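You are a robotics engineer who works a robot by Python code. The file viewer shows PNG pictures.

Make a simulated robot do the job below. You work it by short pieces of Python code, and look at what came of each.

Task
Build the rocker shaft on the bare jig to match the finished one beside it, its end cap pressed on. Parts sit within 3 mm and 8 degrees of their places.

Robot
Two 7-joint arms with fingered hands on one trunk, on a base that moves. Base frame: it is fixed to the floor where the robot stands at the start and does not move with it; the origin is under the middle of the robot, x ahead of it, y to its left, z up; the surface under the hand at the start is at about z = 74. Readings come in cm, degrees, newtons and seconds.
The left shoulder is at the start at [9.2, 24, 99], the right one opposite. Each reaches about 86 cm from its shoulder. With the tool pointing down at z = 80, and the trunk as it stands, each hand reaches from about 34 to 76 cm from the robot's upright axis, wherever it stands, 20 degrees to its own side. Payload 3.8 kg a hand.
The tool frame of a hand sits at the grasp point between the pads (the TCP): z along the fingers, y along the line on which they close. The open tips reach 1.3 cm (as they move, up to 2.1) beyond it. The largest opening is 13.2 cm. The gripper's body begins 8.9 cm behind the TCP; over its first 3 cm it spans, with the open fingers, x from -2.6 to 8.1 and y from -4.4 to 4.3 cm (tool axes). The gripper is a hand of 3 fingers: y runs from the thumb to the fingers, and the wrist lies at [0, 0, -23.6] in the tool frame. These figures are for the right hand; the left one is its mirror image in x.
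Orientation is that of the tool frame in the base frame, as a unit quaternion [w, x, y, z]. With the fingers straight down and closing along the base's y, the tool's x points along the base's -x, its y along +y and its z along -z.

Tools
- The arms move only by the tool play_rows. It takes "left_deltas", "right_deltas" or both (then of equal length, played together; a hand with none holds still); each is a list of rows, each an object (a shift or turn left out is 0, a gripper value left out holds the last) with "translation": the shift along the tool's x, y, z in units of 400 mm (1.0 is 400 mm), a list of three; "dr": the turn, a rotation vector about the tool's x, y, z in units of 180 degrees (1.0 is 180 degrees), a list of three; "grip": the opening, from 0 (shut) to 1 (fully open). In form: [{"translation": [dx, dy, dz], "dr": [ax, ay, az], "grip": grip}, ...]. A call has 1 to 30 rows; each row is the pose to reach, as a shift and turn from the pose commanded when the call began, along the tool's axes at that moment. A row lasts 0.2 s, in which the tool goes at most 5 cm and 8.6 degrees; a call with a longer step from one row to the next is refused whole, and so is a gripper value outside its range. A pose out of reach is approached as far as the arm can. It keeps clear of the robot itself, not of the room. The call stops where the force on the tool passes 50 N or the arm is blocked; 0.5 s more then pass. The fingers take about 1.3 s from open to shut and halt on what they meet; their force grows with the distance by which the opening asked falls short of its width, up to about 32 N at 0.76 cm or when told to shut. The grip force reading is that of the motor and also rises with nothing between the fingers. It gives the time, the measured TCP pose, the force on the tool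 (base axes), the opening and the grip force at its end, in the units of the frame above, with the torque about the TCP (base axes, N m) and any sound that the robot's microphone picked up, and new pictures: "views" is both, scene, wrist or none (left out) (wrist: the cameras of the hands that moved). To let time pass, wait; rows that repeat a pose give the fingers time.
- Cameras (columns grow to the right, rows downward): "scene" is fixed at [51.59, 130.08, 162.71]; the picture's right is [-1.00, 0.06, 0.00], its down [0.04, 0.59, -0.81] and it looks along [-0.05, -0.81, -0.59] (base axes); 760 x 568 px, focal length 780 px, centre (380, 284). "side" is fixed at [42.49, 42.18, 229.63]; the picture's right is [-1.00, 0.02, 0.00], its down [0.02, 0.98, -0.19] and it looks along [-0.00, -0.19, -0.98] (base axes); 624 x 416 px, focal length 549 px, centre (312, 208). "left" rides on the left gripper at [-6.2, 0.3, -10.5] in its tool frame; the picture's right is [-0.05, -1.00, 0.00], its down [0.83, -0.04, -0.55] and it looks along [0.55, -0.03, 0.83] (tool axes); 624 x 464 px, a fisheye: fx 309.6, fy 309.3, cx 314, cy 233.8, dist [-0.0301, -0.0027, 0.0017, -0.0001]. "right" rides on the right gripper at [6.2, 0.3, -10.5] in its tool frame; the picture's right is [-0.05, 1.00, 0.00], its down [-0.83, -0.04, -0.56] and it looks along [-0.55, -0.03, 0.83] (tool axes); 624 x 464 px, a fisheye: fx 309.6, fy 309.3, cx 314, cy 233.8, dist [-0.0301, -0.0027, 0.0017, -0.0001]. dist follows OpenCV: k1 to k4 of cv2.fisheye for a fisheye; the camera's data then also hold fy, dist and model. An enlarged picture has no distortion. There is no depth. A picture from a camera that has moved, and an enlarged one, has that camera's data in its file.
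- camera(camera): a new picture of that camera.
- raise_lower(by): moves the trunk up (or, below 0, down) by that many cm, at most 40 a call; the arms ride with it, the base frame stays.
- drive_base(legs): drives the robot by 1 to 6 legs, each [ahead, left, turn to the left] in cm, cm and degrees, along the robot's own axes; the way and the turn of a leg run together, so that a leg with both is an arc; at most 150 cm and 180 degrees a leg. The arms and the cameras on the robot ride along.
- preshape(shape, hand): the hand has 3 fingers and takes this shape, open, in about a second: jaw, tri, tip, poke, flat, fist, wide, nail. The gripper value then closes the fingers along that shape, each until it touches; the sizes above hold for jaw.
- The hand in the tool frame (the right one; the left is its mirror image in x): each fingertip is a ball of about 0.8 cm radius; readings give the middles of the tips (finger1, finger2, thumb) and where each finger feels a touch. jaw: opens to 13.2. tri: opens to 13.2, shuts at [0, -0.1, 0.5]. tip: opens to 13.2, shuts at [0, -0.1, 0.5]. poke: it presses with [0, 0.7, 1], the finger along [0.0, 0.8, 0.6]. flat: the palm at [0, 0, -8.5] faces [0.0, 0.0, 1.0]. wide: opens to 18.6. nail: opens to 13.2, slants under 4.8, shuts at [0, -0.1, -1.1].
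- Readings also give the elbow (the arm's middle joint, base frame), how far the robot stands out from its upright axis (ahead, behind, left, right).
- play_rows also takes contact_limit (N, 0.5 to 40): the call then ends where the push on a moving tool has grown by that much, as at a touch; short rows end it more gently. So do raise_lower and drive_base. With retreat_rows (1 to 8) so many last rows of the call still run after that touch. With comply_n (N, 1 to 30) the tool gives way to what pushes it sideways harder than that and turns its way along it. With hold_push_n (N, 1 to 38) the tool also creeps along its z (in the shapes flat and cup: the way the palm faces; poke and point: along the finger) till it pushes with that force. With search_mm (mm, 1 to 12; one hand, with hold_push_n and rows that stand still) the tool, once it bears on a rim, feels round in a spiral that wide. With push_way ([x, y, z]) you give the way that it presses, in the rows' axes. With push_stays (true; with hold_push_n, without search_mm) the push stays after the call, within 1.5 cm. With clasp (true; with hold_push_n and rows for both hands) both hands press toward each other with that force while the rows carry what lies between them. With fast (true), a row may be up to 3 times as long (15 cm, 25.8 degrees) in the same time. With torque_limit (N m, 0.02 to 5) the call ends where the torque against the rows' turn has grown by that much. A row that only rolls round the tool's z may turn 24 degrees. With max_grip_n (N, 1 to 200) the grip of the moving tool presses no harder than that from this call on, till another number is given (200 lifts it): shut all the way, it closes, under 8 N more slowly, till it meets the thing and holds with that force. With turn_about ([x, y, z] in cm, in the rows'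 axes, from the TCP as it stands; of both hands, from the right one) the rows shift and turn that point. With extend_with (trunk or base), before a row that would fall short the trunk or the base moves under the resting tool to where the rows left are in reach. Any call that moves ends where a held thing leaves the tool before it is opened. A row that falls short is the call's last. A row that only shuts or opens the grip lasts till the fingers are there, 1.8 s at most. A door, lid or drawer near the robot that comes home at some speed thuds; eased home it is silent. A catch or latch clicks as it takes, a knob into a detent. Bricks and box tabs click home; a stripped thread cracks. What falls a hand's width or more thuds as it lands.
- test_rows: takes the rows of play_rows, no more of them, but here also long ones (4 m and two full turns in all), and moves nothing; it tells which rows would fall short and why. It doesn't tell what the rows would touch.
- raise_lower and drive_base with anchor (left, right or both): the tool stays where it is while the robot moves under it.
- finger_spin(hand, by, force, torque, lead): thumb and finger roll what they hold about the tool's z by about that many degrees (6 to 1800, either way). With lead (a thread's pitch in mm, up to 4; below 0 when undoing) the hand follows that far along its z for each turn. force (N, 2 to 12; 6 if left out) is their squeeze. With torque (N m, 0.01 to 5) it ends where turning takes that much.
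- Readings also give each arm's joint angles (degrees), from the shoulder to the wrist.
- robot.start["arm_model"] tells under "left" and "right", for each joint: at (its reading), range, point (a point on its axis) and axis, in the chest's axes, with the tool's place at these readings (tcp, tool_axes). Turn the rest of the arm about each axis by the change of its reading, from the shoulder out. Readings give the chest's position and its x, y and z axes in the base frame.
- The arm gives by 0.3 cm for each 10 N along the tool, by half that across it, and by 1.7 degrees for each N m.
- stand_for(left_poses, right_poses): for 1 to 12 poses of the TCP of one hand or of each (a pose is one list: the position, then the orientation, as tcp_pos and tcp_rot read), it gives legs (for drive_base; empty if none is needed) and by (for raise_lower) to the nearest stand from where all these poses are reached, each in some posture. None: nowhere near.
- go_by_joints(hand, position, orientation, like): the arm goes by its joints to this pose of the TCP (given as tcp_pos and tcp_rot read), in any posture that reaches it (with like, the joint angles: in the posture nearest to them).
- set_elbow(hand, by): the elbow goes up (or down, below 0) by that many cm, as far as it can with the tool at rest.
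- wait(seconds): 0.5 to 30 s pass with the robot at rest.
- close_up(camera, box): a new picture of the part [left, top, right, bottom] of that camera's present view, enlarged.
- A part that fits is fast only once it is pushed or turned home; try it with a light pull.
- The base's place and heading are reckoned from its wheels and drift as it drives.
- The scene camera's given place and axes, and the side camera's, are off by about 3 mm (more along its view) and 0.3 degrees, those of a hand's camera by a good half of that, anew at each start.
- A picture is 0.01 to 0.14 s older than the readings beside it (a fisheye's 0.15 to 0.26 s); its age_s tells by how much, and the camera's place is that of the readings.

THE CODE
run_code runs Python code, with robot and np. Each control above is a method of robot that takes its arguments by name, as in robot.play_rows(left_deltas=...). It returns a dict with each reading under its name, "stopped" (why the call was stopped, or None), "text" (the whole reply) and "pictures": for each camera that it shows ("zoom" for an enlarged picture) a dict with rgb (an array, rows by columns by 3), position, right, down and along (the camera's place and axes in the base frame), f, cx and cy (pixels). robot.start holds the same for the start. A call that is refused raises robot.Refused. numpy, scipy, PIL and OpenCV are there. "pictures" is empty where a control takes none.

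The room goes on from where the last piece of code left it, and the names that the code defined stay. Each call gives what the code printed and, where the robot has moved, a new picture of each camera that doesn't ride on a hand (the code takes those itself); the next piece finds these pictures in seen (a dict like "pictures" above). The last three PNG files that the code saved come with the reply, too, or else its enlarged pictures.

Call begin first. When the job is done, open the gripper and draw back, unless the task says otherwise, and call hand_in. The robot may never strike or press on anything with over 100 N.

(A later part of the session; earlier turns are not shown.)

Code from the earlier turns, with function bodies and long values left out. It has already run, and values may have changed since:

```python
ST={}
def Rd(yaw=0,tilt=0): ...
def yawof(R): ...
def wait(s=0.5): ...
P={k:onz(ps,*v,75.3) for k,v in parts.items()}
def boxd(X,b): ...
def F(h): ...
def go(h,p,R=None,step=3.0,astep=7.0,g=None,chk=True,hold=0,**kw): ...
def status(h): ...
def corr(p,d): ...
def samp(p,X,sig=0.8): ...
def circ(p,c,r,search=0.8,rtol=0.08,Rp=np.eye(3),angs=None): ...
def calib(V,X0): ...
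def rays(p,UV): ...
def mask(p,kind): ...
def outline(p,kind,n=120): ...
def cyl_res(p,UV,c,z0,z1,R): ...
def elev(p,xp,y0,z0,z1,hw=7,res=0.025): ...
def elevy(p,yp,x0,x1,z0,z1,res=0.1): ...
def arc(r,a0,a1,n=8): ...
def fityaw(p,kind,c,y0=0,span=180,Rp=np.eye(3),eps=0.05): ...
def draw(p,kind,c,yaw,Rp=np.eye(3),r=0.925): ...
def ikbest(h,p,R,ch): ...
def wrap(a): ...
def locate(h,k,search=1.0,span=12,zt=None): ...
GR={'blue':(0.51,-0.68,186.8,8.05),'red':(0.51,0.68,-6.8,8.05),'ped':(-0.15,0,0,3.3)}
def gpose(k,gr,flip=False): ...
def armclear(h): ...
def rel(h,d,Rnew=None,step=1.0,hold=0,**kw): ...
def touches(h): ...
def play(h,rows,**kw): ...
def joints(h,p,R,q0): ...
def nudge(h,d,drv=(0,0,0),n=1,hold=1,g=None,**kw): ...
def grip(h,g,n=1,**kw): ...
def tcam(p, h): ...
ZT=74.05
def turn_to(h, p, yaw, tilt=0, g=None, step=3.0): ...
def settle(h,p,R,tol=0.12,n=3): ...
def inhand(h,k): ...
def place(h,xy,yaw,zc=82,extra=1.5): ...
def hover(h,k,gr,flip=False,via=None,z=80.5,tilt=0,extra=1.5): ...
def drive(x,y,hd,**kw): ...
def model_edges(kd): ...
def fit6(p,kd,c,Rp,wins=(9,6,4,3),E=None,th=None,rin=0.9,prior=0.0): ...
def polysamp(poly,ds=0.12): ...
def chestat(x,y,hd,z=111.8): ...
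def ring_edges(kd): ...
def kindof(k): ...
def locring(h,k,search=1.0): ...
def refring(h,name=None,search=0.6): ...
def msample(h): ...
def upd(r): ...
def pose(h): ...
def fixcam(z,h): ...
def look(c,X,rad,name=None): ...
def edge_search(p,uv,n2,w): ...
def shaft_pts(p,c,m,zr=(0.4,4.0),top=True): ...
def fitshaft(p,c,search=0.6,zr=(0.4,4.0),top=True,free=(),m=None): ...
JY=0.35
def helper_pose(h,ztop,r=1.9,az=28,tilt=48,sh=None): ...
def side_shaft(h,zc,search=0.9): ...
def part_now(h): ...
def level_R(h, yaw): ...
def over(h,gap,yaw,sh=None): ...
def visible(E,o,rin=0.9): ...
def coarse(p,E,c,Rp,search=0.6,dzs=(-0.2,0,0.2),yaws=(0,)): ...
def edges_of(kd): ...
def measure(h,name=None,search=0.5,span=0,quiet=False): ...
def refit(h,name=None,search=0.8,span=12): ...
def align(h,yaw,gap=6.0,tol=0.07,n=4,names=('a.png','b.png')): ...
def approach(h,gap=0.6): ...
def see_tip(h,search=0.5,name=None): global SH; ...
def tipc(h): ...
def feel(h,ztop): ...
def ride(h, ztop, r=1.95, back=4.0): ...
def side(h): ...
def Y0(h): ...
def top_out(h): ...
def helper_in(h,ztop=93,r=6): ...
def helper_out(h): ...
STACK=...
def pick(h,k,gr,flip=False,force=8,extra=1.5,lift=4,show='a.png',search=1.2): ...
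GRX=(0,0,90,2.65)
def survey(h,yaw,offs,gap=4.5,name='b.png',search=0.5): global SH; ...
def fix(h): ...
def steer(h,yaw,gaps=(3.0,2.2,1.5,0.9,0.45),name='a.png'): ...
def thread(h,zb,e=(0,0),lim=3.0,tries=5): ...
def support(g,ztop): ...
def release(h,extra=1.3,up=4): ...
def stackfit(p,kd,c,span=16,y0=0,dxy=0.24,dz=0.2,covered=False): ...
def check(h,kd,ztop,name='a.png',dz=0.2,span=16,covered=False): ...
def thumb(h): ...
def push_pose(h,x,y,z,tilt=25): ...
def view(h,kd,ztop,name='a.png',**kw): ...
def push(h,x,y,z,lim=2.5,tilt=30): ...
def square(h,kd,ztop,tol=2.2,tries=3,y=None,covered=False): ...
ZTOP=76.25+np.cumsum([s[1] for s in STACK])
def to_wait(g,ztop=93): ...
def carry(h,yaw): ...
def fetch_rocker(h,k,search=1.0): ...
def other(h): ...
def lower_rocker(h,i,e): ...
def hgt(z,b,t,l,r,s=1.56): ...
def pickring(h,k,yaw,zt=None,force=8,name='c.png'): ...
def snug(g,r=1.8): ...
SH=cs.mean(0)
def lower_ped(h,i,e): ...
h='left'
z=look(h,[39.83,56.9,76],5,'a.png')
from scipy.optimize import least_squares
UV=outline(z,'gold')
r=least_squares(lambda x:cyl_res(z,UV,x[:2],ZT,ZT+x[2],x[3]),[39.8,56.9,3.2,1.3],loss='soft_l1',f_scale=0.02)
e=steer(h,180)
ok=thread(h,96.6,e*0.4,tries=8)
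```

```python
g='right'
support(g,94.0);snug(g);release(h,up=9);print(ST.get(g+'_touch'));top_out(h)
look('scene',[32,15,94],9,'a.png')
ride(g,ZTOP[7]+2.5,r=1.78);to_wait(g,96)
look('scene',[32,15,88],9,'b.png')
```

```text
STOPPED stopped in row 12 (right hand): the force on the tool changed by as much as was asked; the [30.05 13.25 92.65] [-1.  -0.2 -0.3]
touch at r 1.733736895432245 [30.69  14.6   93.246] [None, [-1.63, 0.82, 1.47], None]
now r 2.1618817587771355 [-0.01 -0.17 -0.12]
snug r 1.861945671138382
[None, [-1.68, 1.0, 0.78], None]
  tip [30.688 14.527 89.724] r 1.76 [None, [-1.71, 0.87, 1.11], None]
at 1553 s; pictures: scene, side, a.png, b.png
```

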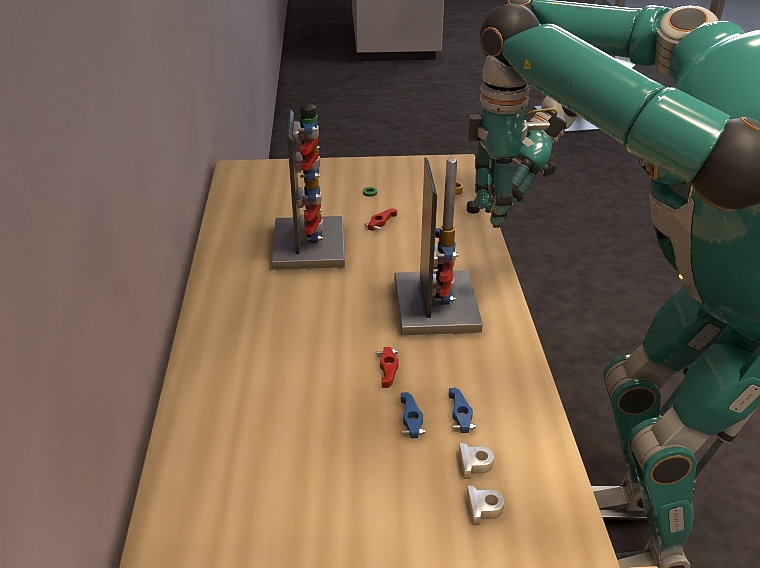

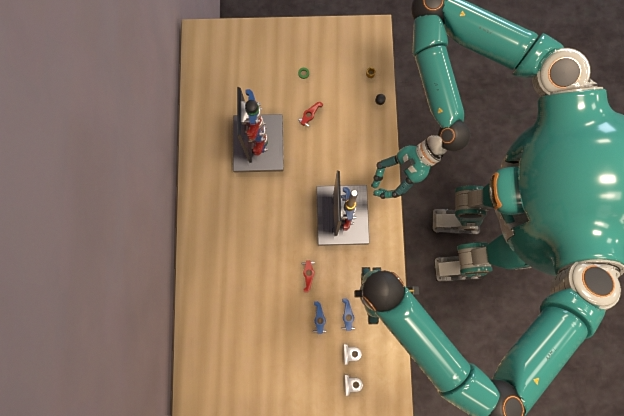

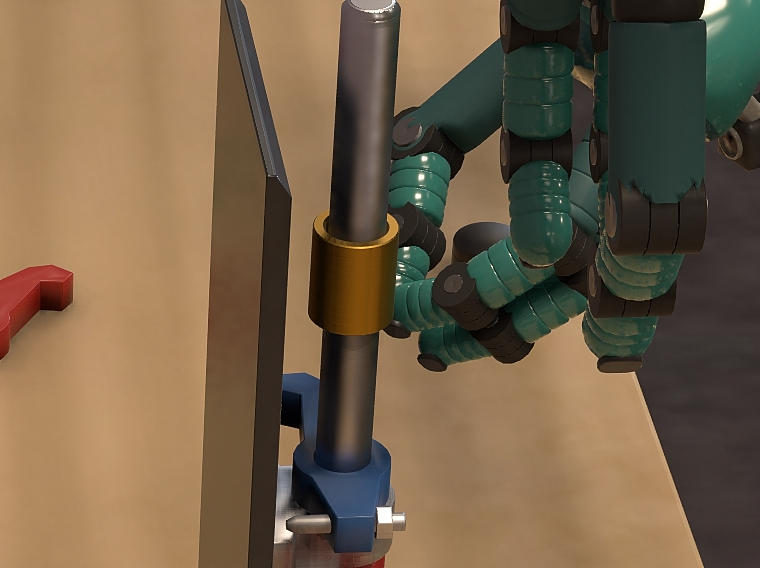

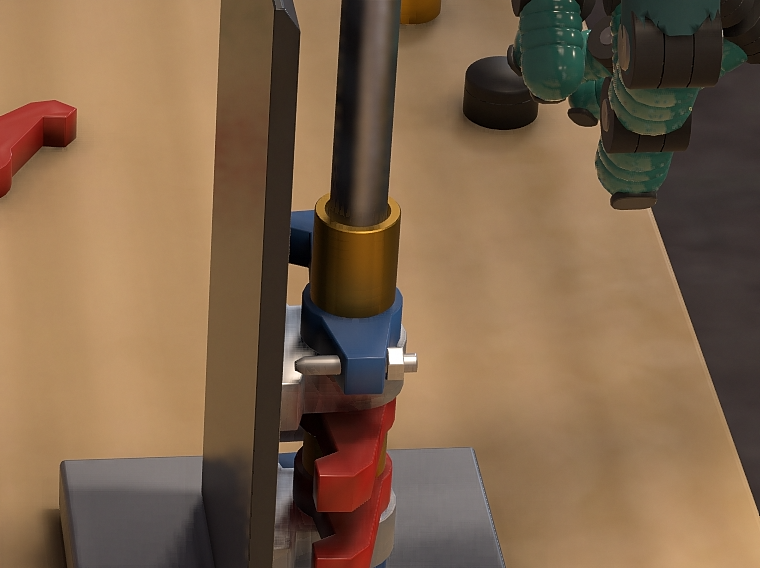

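```python
to_wait('right',96)
e=fetch_rocker('left','blueA');print(e)
```

```text
{'bare': 18.4, 'master': 44.5, 'table': 17.3, 'wall': 43.8, 'shaft': 23.3}
{'bare': 17.3, 'master': 44.1, 'table': 12.1, 'wall': 44.1, 'shaft': 22.5}
blueA at [32.587 43.802 75.45 ] r 0.933 e 0.0050 yaw -0.5 s 7.0
blueA at [32.516 43.89  75.45 ] r 0.929 e 0.0023 yaw -0.3 s 7.3
STOPPED stopped in row 13 (left hand): the force on the tool changed by as much as was asked; the  [32.64 43.98 75.45] [ 0.1 -0.4  1.2]
blueA at [32.523 43.849 75.45 ] r 0.930 e 0.0036 yaw -0.3 s 7.2
grip offset [-0.024 -0.062]
grip w 2.51 f 8.3 [[-0.69, 1.63, 0.49], [0.9, 1.58, 0.48], [0.12, -1.44, 0.36]]
in hand [-0.     0.209 -0.103] axis [ 0.9 -0.5] yaw rel -89.3 e 0.48
in hand [ 0.026  0.196 -0.084] axis [-0.1 -0.6] yaw rel -89.7 e 0.30
in hand [ 0.02   0.196 -0.088] axis [-0.  -0.3] yaw rel -89.6 e 0.28
  gap 2.99 off [-0.11  -0.034] tilt [-0.3 -0.5] yaw 0.4
  gap 2.30 off [-0.02  -0.099] tilt [0.2 0.1] yaw 0.4
  gap 1.42 off [0.2   0.106] tilt [0.2 0.1] yaw 0.4
  gap 0.82 off [0.065 0.071] tilt [0.2 0.1] yaw 0.4
  gap 0.49 off [-0.005 -0.044] tilt [0.2 0.1] yaw 0.4
[-0.005 -0.044]
at 1583 s; pictures: scene, side, c.png, a.png
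```

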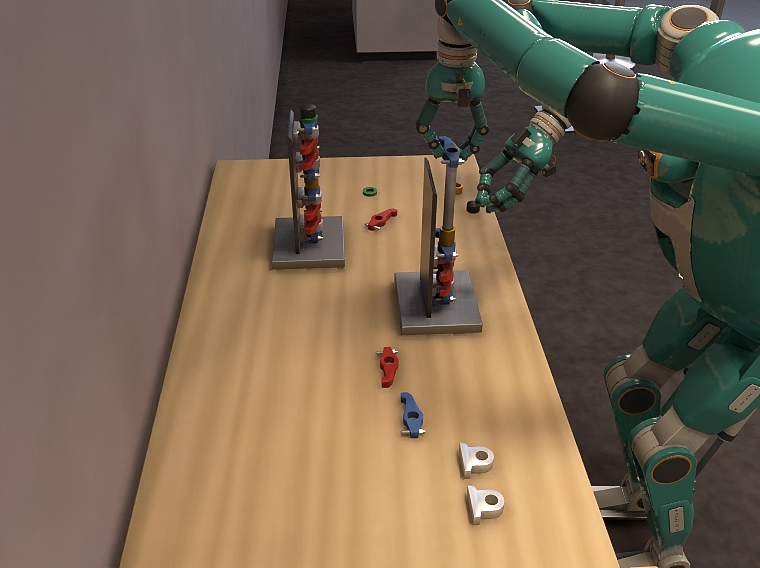

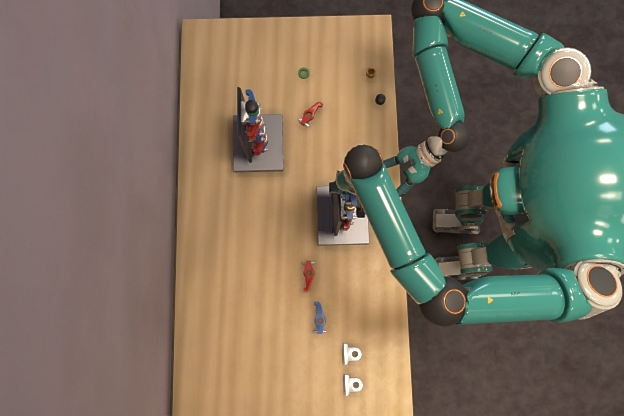

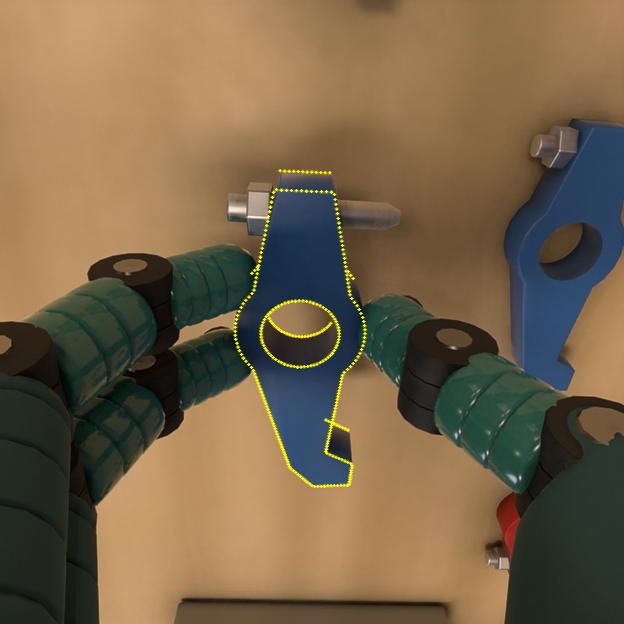

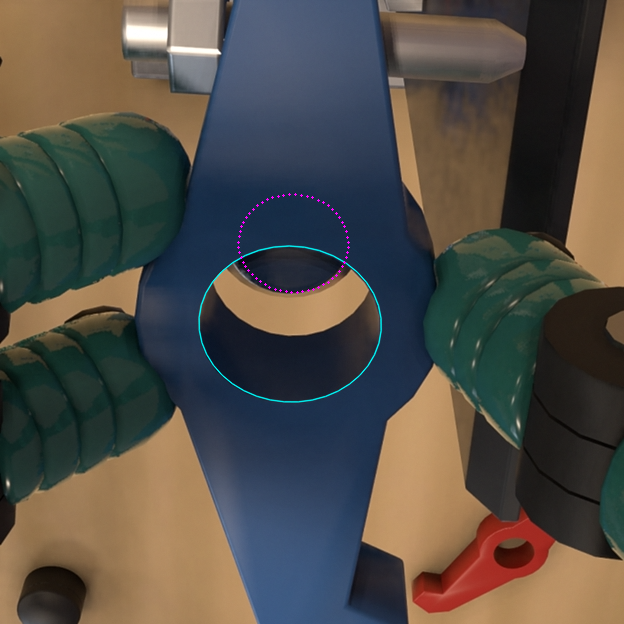

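```python
y=lower_rocker('left',9,e);print(y);status('right')
```

```text
STOPPED stopped in row 13 (left hand): the force on the tool changed by as much as was asked; the  [ 32.63  15.23 104.37] [-1.1  1.8 -0.6]
bottom at [ 32.429  15.208 103.057] F [-0.35  1.33 -0.67]
bottom at [ 32.319  15.138 102.437] F [-0.33  0.31 -0.5 ]
STOPPED stopped in row 12 (right hand): the force on the tool changed by as much as was asked; the [29.87 13.03 96.45] [-0.7 -0.6  0.2]
touch at r 2.022741880332953 [30.448 14.402 97.023] [None, [-1.5, 0.85, 1.46], None]
now r 2.129822447678913 [0.17 0.04 0.33]
[None, [-1.7, 0.77, 0.8], None]
  tip [30.661 14.526 93.035] r 1.78 [None, [-1.9, 0.95, 0.38], None]
  tip [30.431 14.346 92.905] r 2.06 [None, [-1.96, 0.86, 0.38], None]
blue yaw 6.25 shift [-0.18  0.1   0.12] s 1.51
thumb to [-2.475  2.879 91.977] None
blue yaw 2.5 shift [-0.16  0.18  0.23] s 1.58
2.5
right [ 27.256  23.473 102.681] yaw -0.24 z [ 0.422  0.007 -0.907] F [ 0.18 -0.42  0.03] w 9.41 gf 0.0 q [112.4, 25.5, -66.9, 99.1, 73.0, -98.9, 5.6]
at 1625 s; pictures: scene, side, a.png, b.png
```

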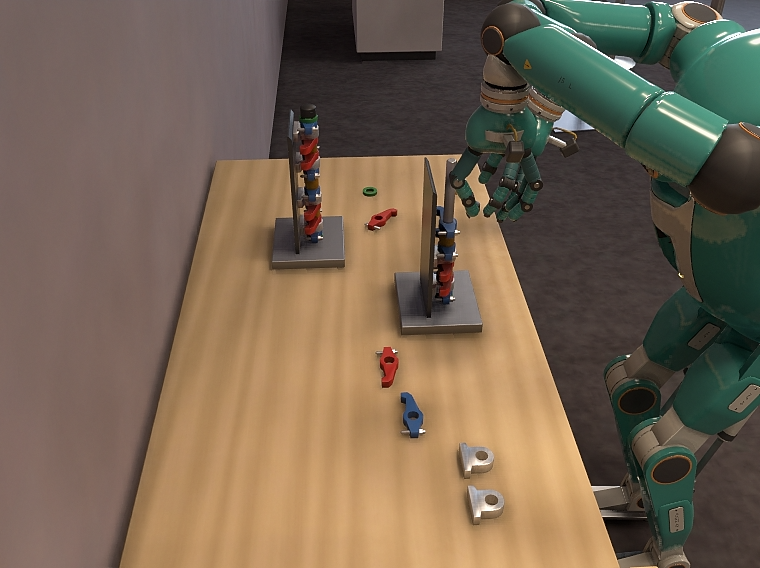

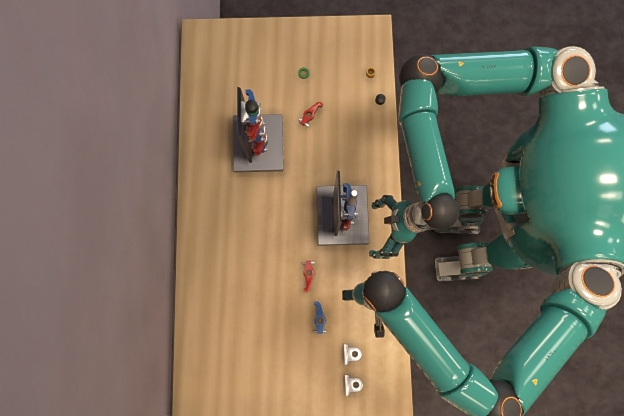

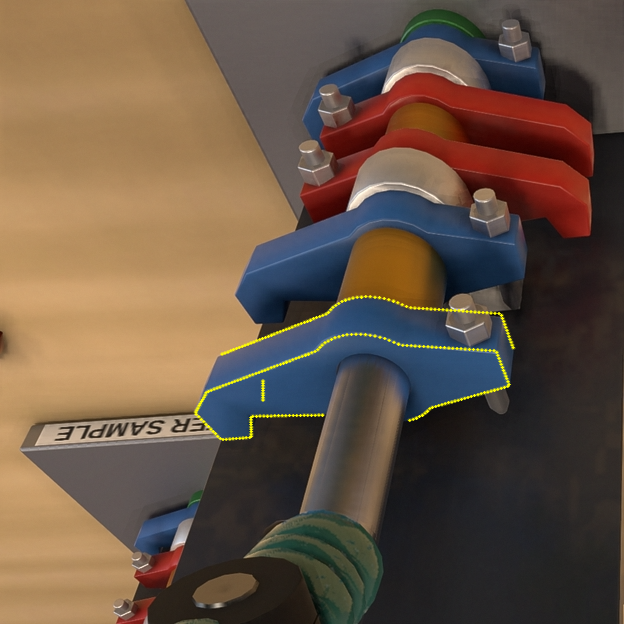

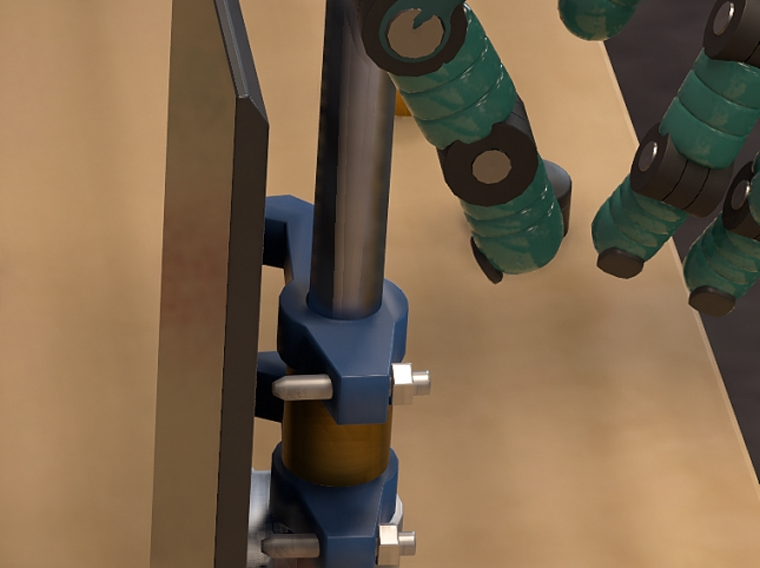

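```python
g='right'
push(g,-2.42,2.8,ZTOP[9]-0.6)
view(g,'blue',ZTOP[9],'a.png',dz=0.4)
check(g,'blue',ZTOP[7],'b.png',dz=0.4,covered=True)
```

```text
thumb to [-2.332  2.757 91.963] None
blue yaw -0.25 shift [-0.12  0.04  0.22] s 1.61
blue yaw -0.75 shift [-0.08  0.08  0.21] s 1.65
at 1637 s; pictures: scene, side, a.png, b.png
```

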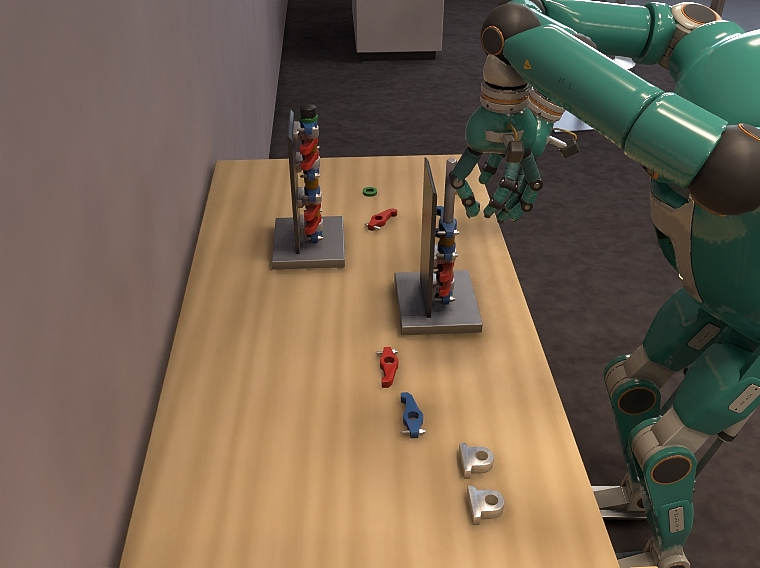

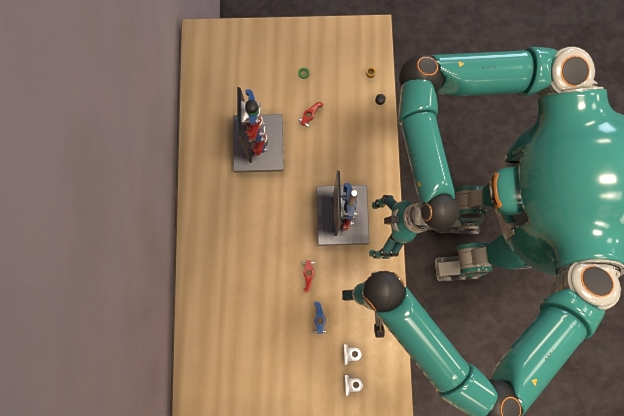

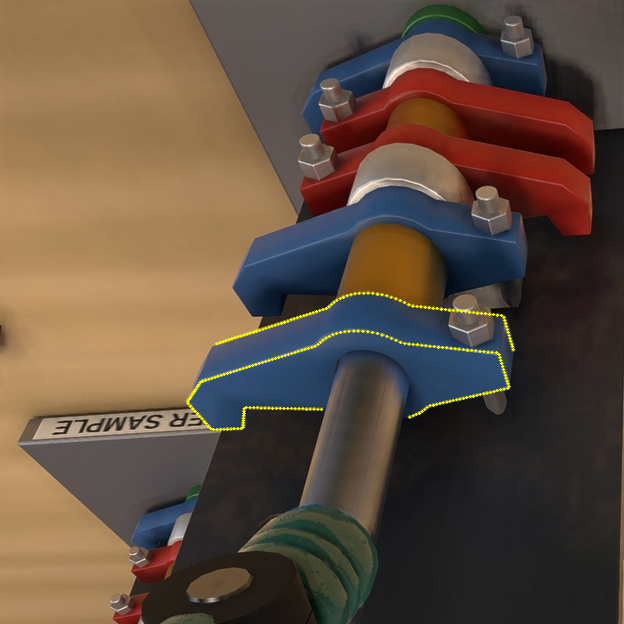

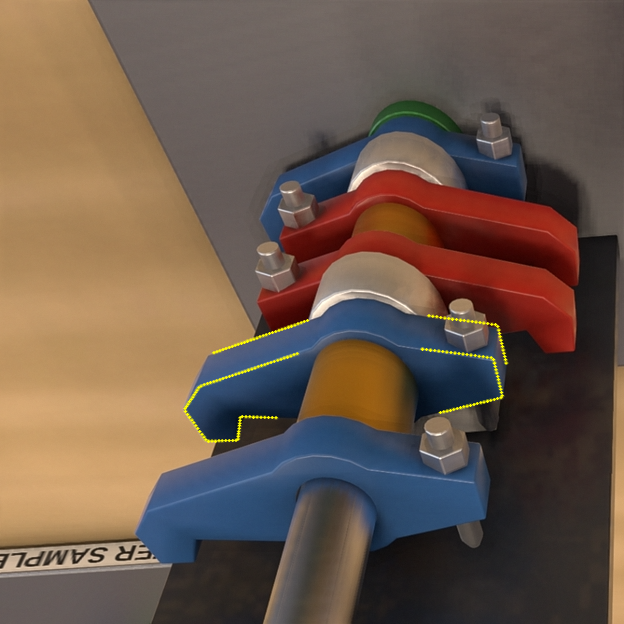

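```python
nudge('right',[-1.5,-4,1],n=3);to_wait('right',96)
h='left'
hover(h,'pedC',GR['ped'],flip=True,via=[31,48,98]);pick(h,'pedC',GR['ped'],flip=True,show='c.png')
carry(h,JY);e=steer(h,JY);print(e)
```

```text
{'bare': 28.0, 'master': 53.9, 'table': 17.5, 'wall': 45.4, 'shaft': 32.8}
{'bare': 26.9, 'master': 53.3, 'table': 11.9, 'wall': 45.2, 'shaft': 32.1}
pedC at [31.155 53.65  75.85 ] r 0.939 e 0.0019 yaw 0.0 s 7.9
pedC at [31.181 53.502 75.85 ] r 0.930 e 0.0021 yaw 0.6 s 8.5
STOPPED stopped in row 13 (left hand): the force on the tool changed by as much as was asked; the  [31.05 53.46 75.51] [-0.7 -0.5  1.2]
pedC at [31.093 53.59  75.85 ] r 0.929 e 0.0022 yaw 0.2 s 8.3
grip offset [-0.05   0.057]
grip w 2.99 f 7.1 [[-0.71, 1.6, 0.48], [1.06, 1.83, 0.52], [0.17, -1.76, 0.46]]
in hand [ 0.236  0.135 -0.379] axis [1.1 0.3] yaw rel -178.1 e 0.26
in hand [ 0.272  0.112 -0.373] axis [ 1.1 -0.1] yaw rel -178.0 e 0.29
in hand [ 0.272  0.113 -0.373] axis [ 1.1 -0.1] yaw rel -178.0 e 0.29
  gap 3.06 off [0.042 0.084] tilt [-0.1 -0.2] yaw 0.1
  gap 2.25 off [ 0.03  -0.159] tilt [ 0.  -0.2] yaw 0.5
  gap 1.52 off [-0.13   0.051] tilt [ 0.  -0.2] yaw 0.5
  gap 0.89 off [0.125 0.006] tilt [ 0.  -0.2] yaw 0.5
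  gap 0.36 off [-0.01  -0.069] tilt [ 0.  -0.2] yaw 0.5
[-0.01  -0.069]
at 1675 s; pictures: scene, side, c.png, a.png
```

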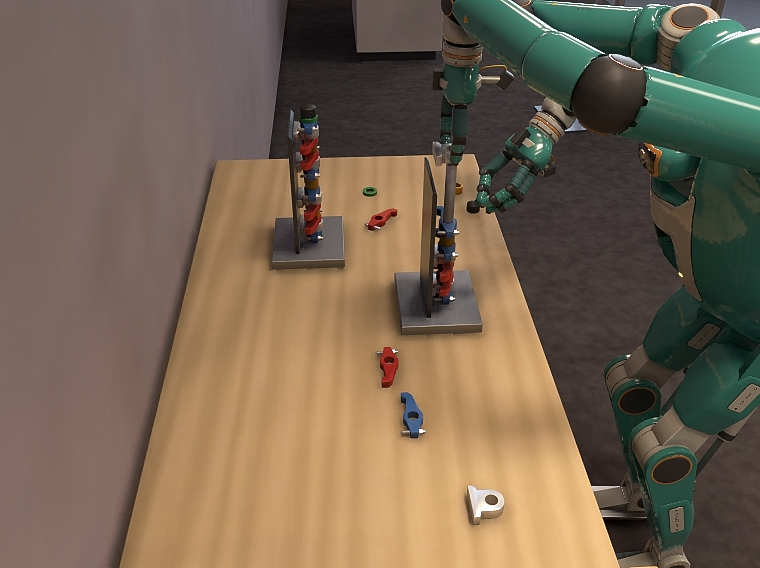

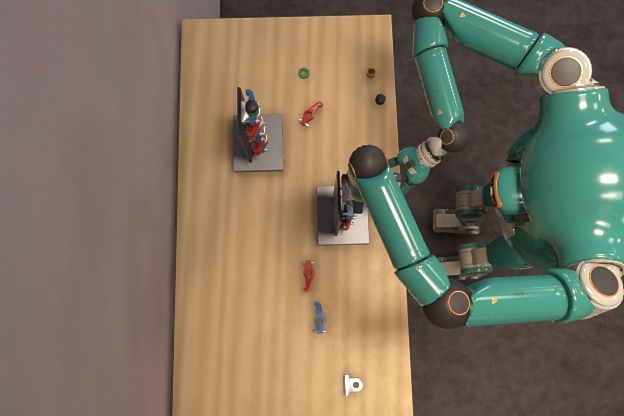

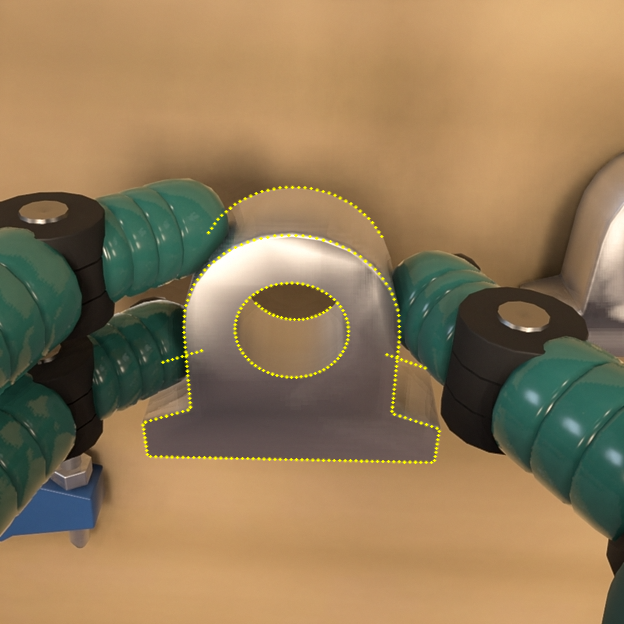

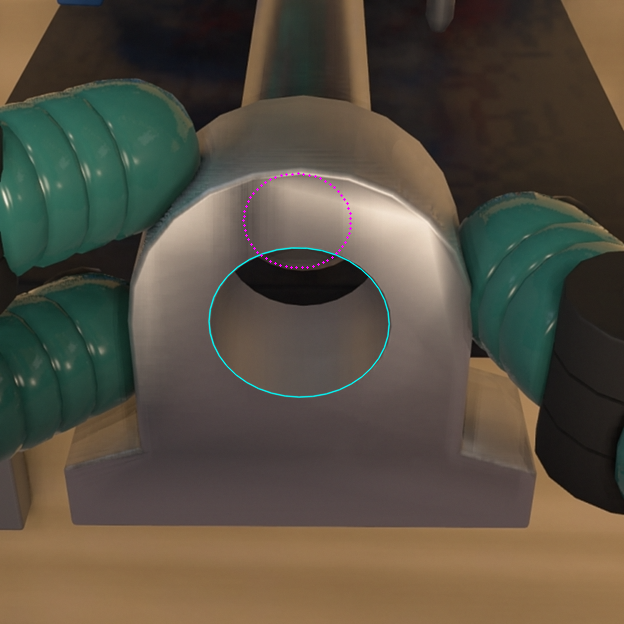

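```python
go('right',*helper_pose('right',93,r=8))
ok=thread(h,99.3,e*0.3,tries=8);print(ok)
if ok: ok=thread(h,95.5,tries=6);print(ok)
status(h);look('scene',[32,15,98],9,'b.png')
```

```text
STOPPED stopped in row 23 (left hand): the force on the tool changed by as much as was asked; the  [ 32.09  15.13 102.29] [-0.9  0.2 -0.9]
bottom at [ 32.351  15.014 100.878] F [-1.08  0.21 -1.16]
bottom at [32.361 15.064 99.348] F [-0.07 -0.03 -1.03]
True
bottom at [32.261 15.084 95.398] F [-0.32  0.33 -0.63]
True
left [32.   15.2  96.82] yaw 178.51 z [ 0.018  0.004 -1.   ] F [-0.32  0.33 -0.63] w 2.79 gf 8.0 q [110.7, 35.3, -77.9, 81.5, 97.5, -88.4, -21.8]
at 1692 s; pictures: scene, side, b.png
```

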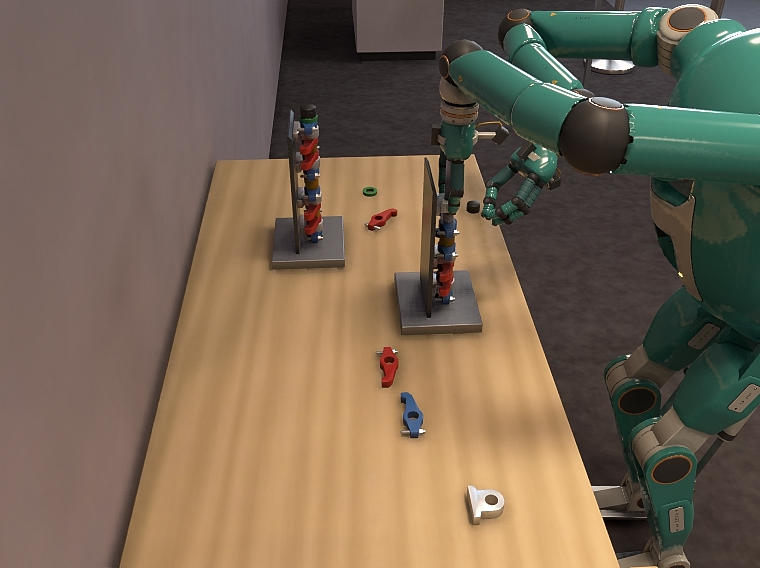

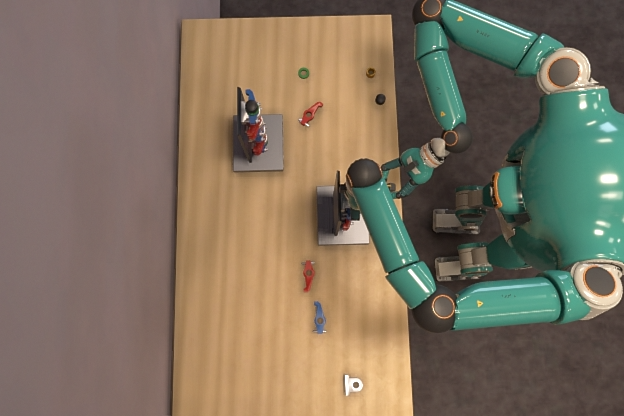

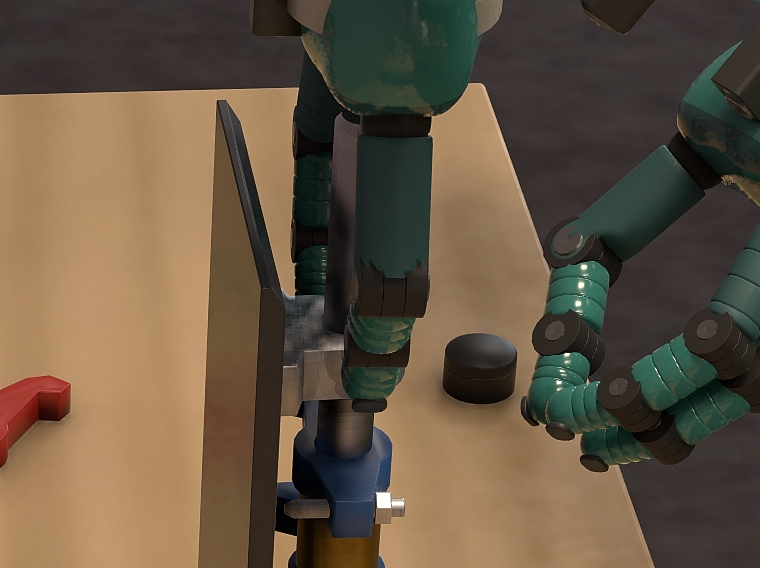

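```python
thread(h,94.95,tries=1)
release(h,up=11);top_out(h)
g='right';go(g,*helper_pose(g,ZTOP[10]+4,r=6.5));grip(g,0.73,2)
view(g,'ped',ZTOP[10],'a.png',span=6,dz=0.4);y,_,_=check(g,'blue',ZTOP[9],'c.png',covered=True,dz=0.4);look('scene',[32,15,ZTOP[10]-2],7,'b.png')
```

```text
bottom at [32.331 14.934 94.948] F [-0.81  0.45 -0.61]
ped yaw -0.25 shift [-0.1   0.02  0.08] s 1.98
blue yaw 0.0 shift [-0.14  0.14  0.16] s 1.63
at 1705 s; pictures: scene, side, a.png, c.png, b.png
```

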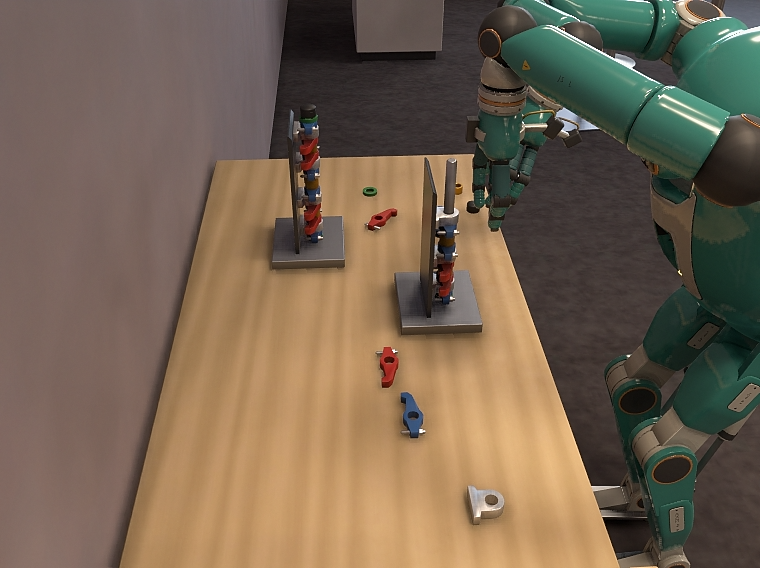

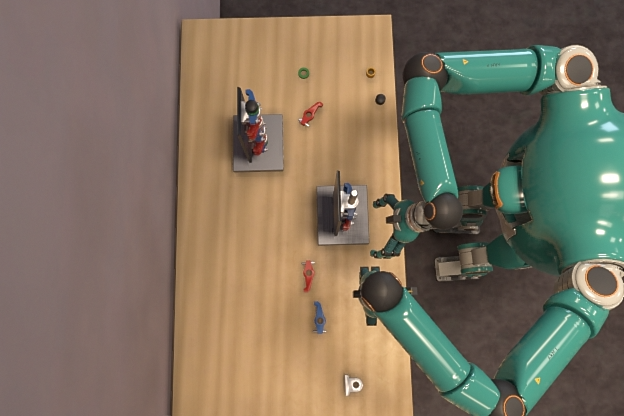

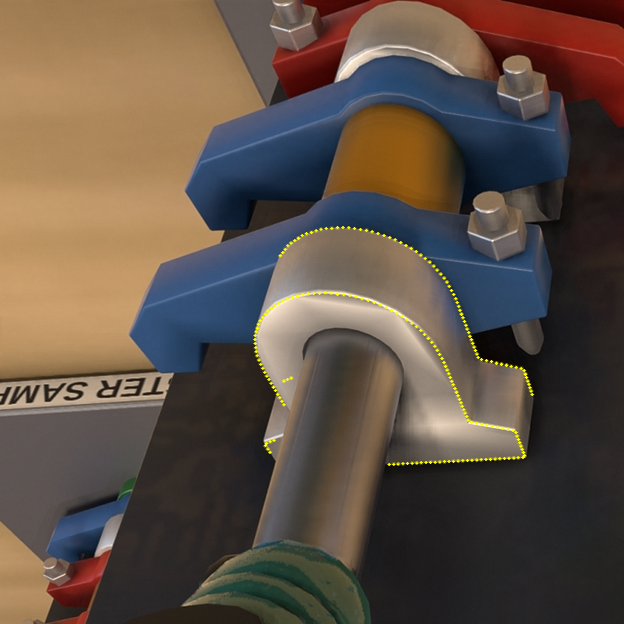

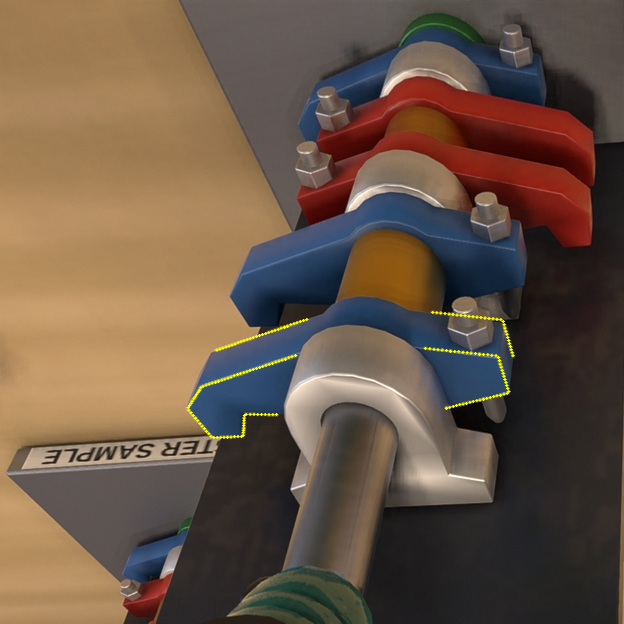

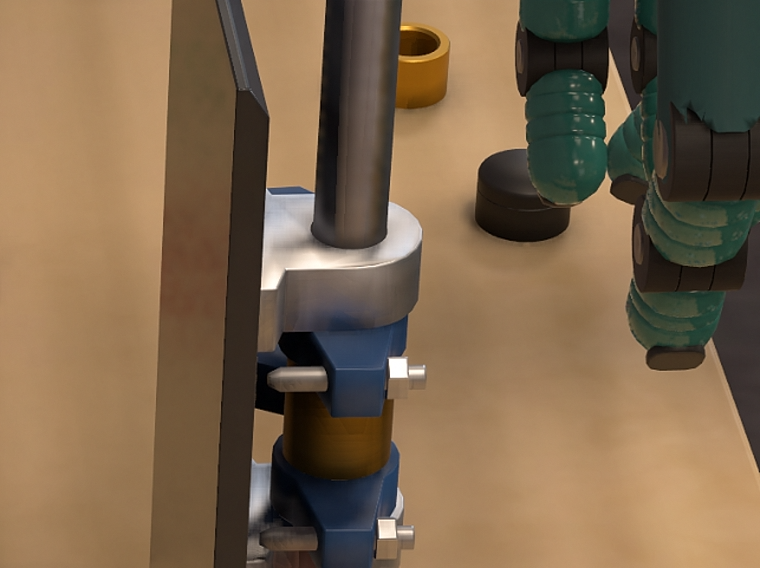

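```python
nudge('right',[-1.5,-4,0.5],n=3);to_wait('right',96)
P['redC']=P['redC']+[-0.2,0.45,0]
h='left';k='redC'
hover(h,k,GRX,extra=1.7,via=[40,36,104]);pick(h,k,GRX,extra=1.7,search=1.0,show='c.png');carry(h,JY);e=steer(h,JY);print(e)
```

```text
{'bare': 7.1, 'master': 28.7, 'table': 17.5, 'wall': 33.5, 'shaft': 13.2}
{'bare': 6.7, 'master': 28.8, 'table': 11.7, 'wall': 33.4, 'shaft': 12.9}
redC at [43.364 31.321 75.45 ] r 0.931 e 0.0040 yaw 1.4 s 6.0
redC at [43.494 31.426 75.45 ] r 0.931 e 0.0026 yaw 1.6 s 6.4
STOPPED stopped in row 13 (left hand): the force on the tool changed by as much as was asked; the  [43.49 31.28 75.51] [-0.1 -0.4 -0.2]
redC at [43.368 31.399 75.45 ] r 0.931 e 0.0041 yaw 1.7 s 5.9
grip offset [-0.059  0.045]
grip w 2.59 f 8.2 [[-0.81, 1.57, 0.47], [0.77, 1.5, 0.48], [-0.07, -1.37, 0.37]]
in hand [-0.149  0.158 -0.114] axis [-1.1  0.7] yaw rel -90.4 e 0.27
in hand [-0.194  0.102 -0.16 ] axis [-1.4  0.2] yaw rel -90.1 e 0.36
in hand [-0.195  0.101 -0.156] axis [-1.6 -0. ] yaw rel -90.1 e 0.26
  gap 2.98 off [ 0.128 -0.052] tilt [ 0.2 -0.1] yaw 0.4
  gap 2.20 off [0.001 0.102] tilt [-0.1  0.1] yaw 0.4
  gap 1.46 off [-0.088 -0.083] tilt [-0.3  0.1] yaw 0.4
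  gap 0.94 off [-0.028 -0.033] tilt [-0.3  0.1] yaw 0.4
  gap 0.43 off [-0.008 -0.018] tilt [-0.3  0.1] yaw 0.4
[-0.008 -0.018]
at 1741 s; pictures: scene, side, c.png, a.png
```

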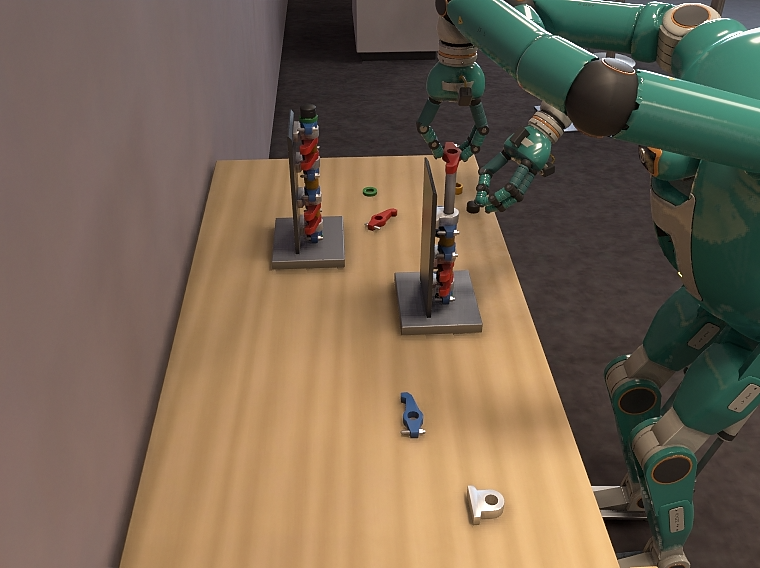

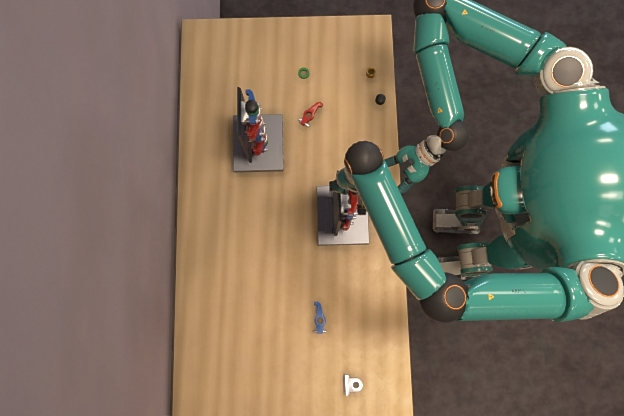

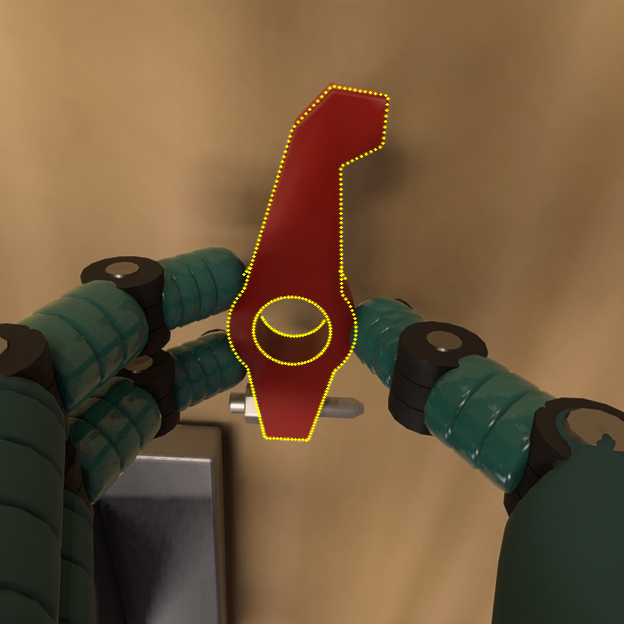

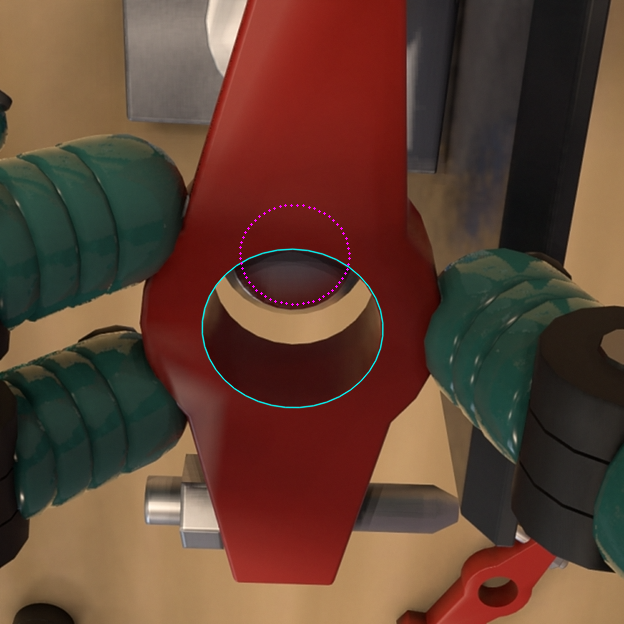

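```python
def lower_rocker(h,i,e,zs=97.8):
    g=other(h);kd=STACK[i][0]
    assert thread(h,102.3,e*0.4),'not threaded'
    support(g,zs);release(h);print(ST.get(g+'_touch'))
    nudge(h,[0,0,2]);go(h,[30,SH[1]+28*side(h),109],Rd(yawof(pose(h)[1])))
    ride(g,ZTOP[i-1]+2.4,r=1.85)
    go(g,*helper_pose(g,ZTOP[i]+5,r=6.5));y=square(g,kd,ZTOP[i],tol=1.8);look('scene',[32,15,ZTOP[i]],7,'b.png');return y
y=lower_rocker('left',11,e);print(y);status('right')
```

```text
STOPPED stopped in row 10 (left hand): the force on the tool changed by as much as was asked; the  [ 32.51  15.03 104.72] [-0.3  3.5 -1.8]
bottom at [ 32.41   15.221 103.491] F [ 0.12  2.6  -1.05]
bottom at [ 32.36   15.198 102.38 ] F [-0.09  0.24 -0.5 ]
STOPPED stopped in row 10 (right hand): the force on the tool changed by as much as was asked; the [29.97 13.12 96.65] [-0.4 -0.7  1.1]
touch at r 1.9889452049524343 [30.473 14.435 97.213] [None, [-1.59, 0.62, 1.34], None]
now r 1.806110376451936 [0.08 0.32 0.12]
[None, [-1.8, 0.83, 0.5], None]
  tip [30.557 14.468 95.901] r 1.90 [None, [-1.92, 1.01, 0.42], None]
red yaw 11.5 shift [-0.3   0.04  0.1 ] s 1.86
thumb to [-1.175  3.912 95.185] None
red yaw -3.25 shift [-0.18 -0.02  0.26] s 1.80
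thumb to [-2.484 -2.855 95.226] None
red yaw 0.25 shift [-0.14  0.04  0.17] s 1.82
0.25
right [ 27.152  23.527 105.62 ] yaw -0.34 z [ 0.42  -0.001 -0.908] F [-0.09  0.13 -0.53] w 9.53 gf 0.0 q [117.4, 26.6, -69.1, 97.0, 78.7, -96.8, 4.8]
at 1794 s; pictures: scene, side, a.png, b.png
```

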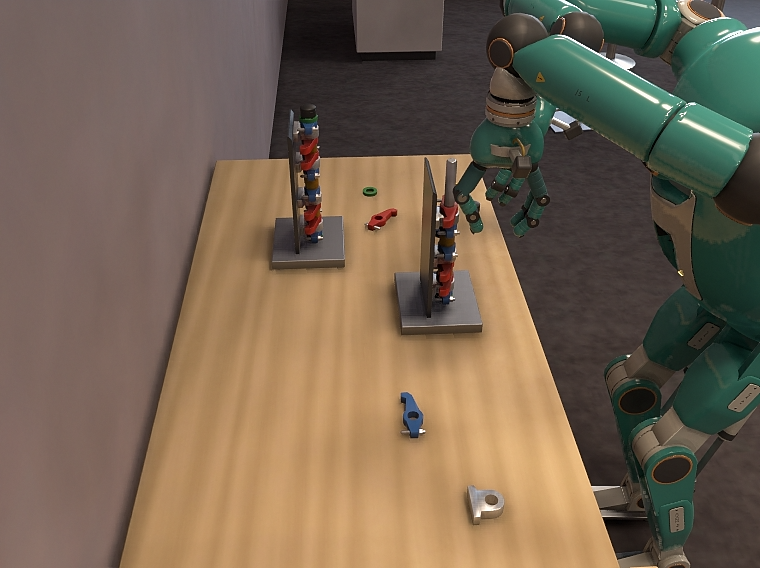

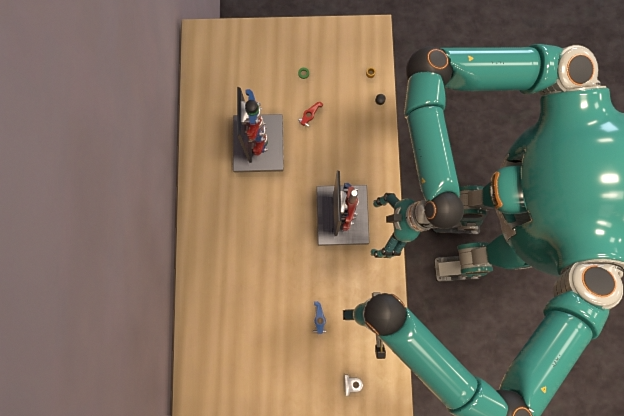

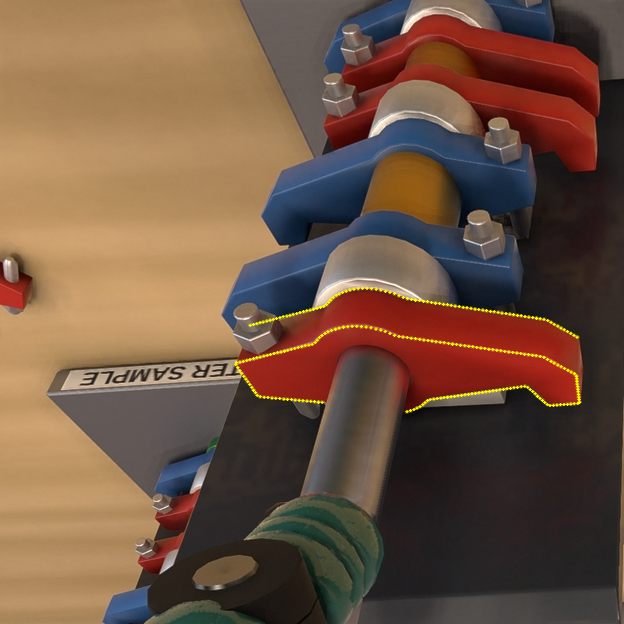

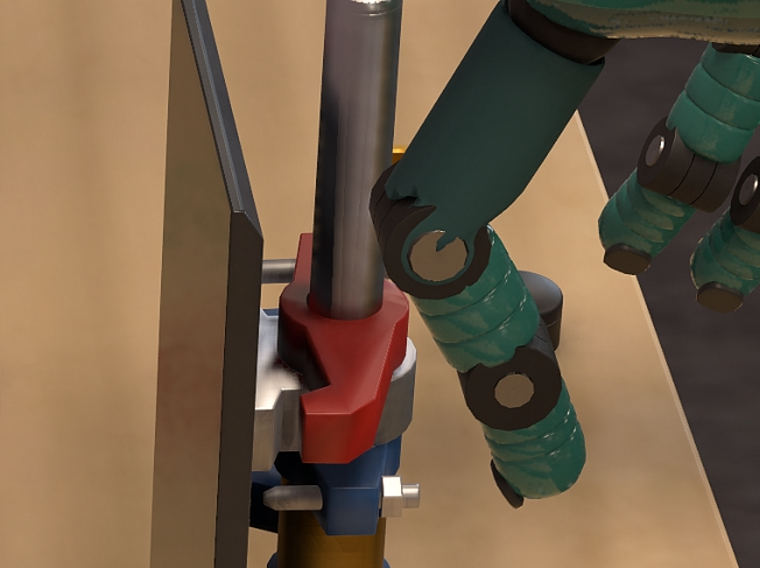

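```python
h='right'
nudge(h,[-2,-4,0.5],n=3);go(h,[24,0,104],Rd(0,15));go(h,[25,-18,92],Rd(0),g=4/13.2)
go(h,[P['spA'][0],P['spA'][1],83],Rd(0),hold=1);print(armclear(h));wait(.5)
z=look(h,P['spA'],4,'a.png');locring(h,'spA',1.2)
```

```text
{'bare': 33.0, 'master': 28.2, 'table': 14.5, 'wall': 52.4, 'shaft': 37.2}
spA at [ 24.171 -28.39   75.85 ] r 1.033 e 0.0017
at 1802 s; pictures: scene, side, a.png
```

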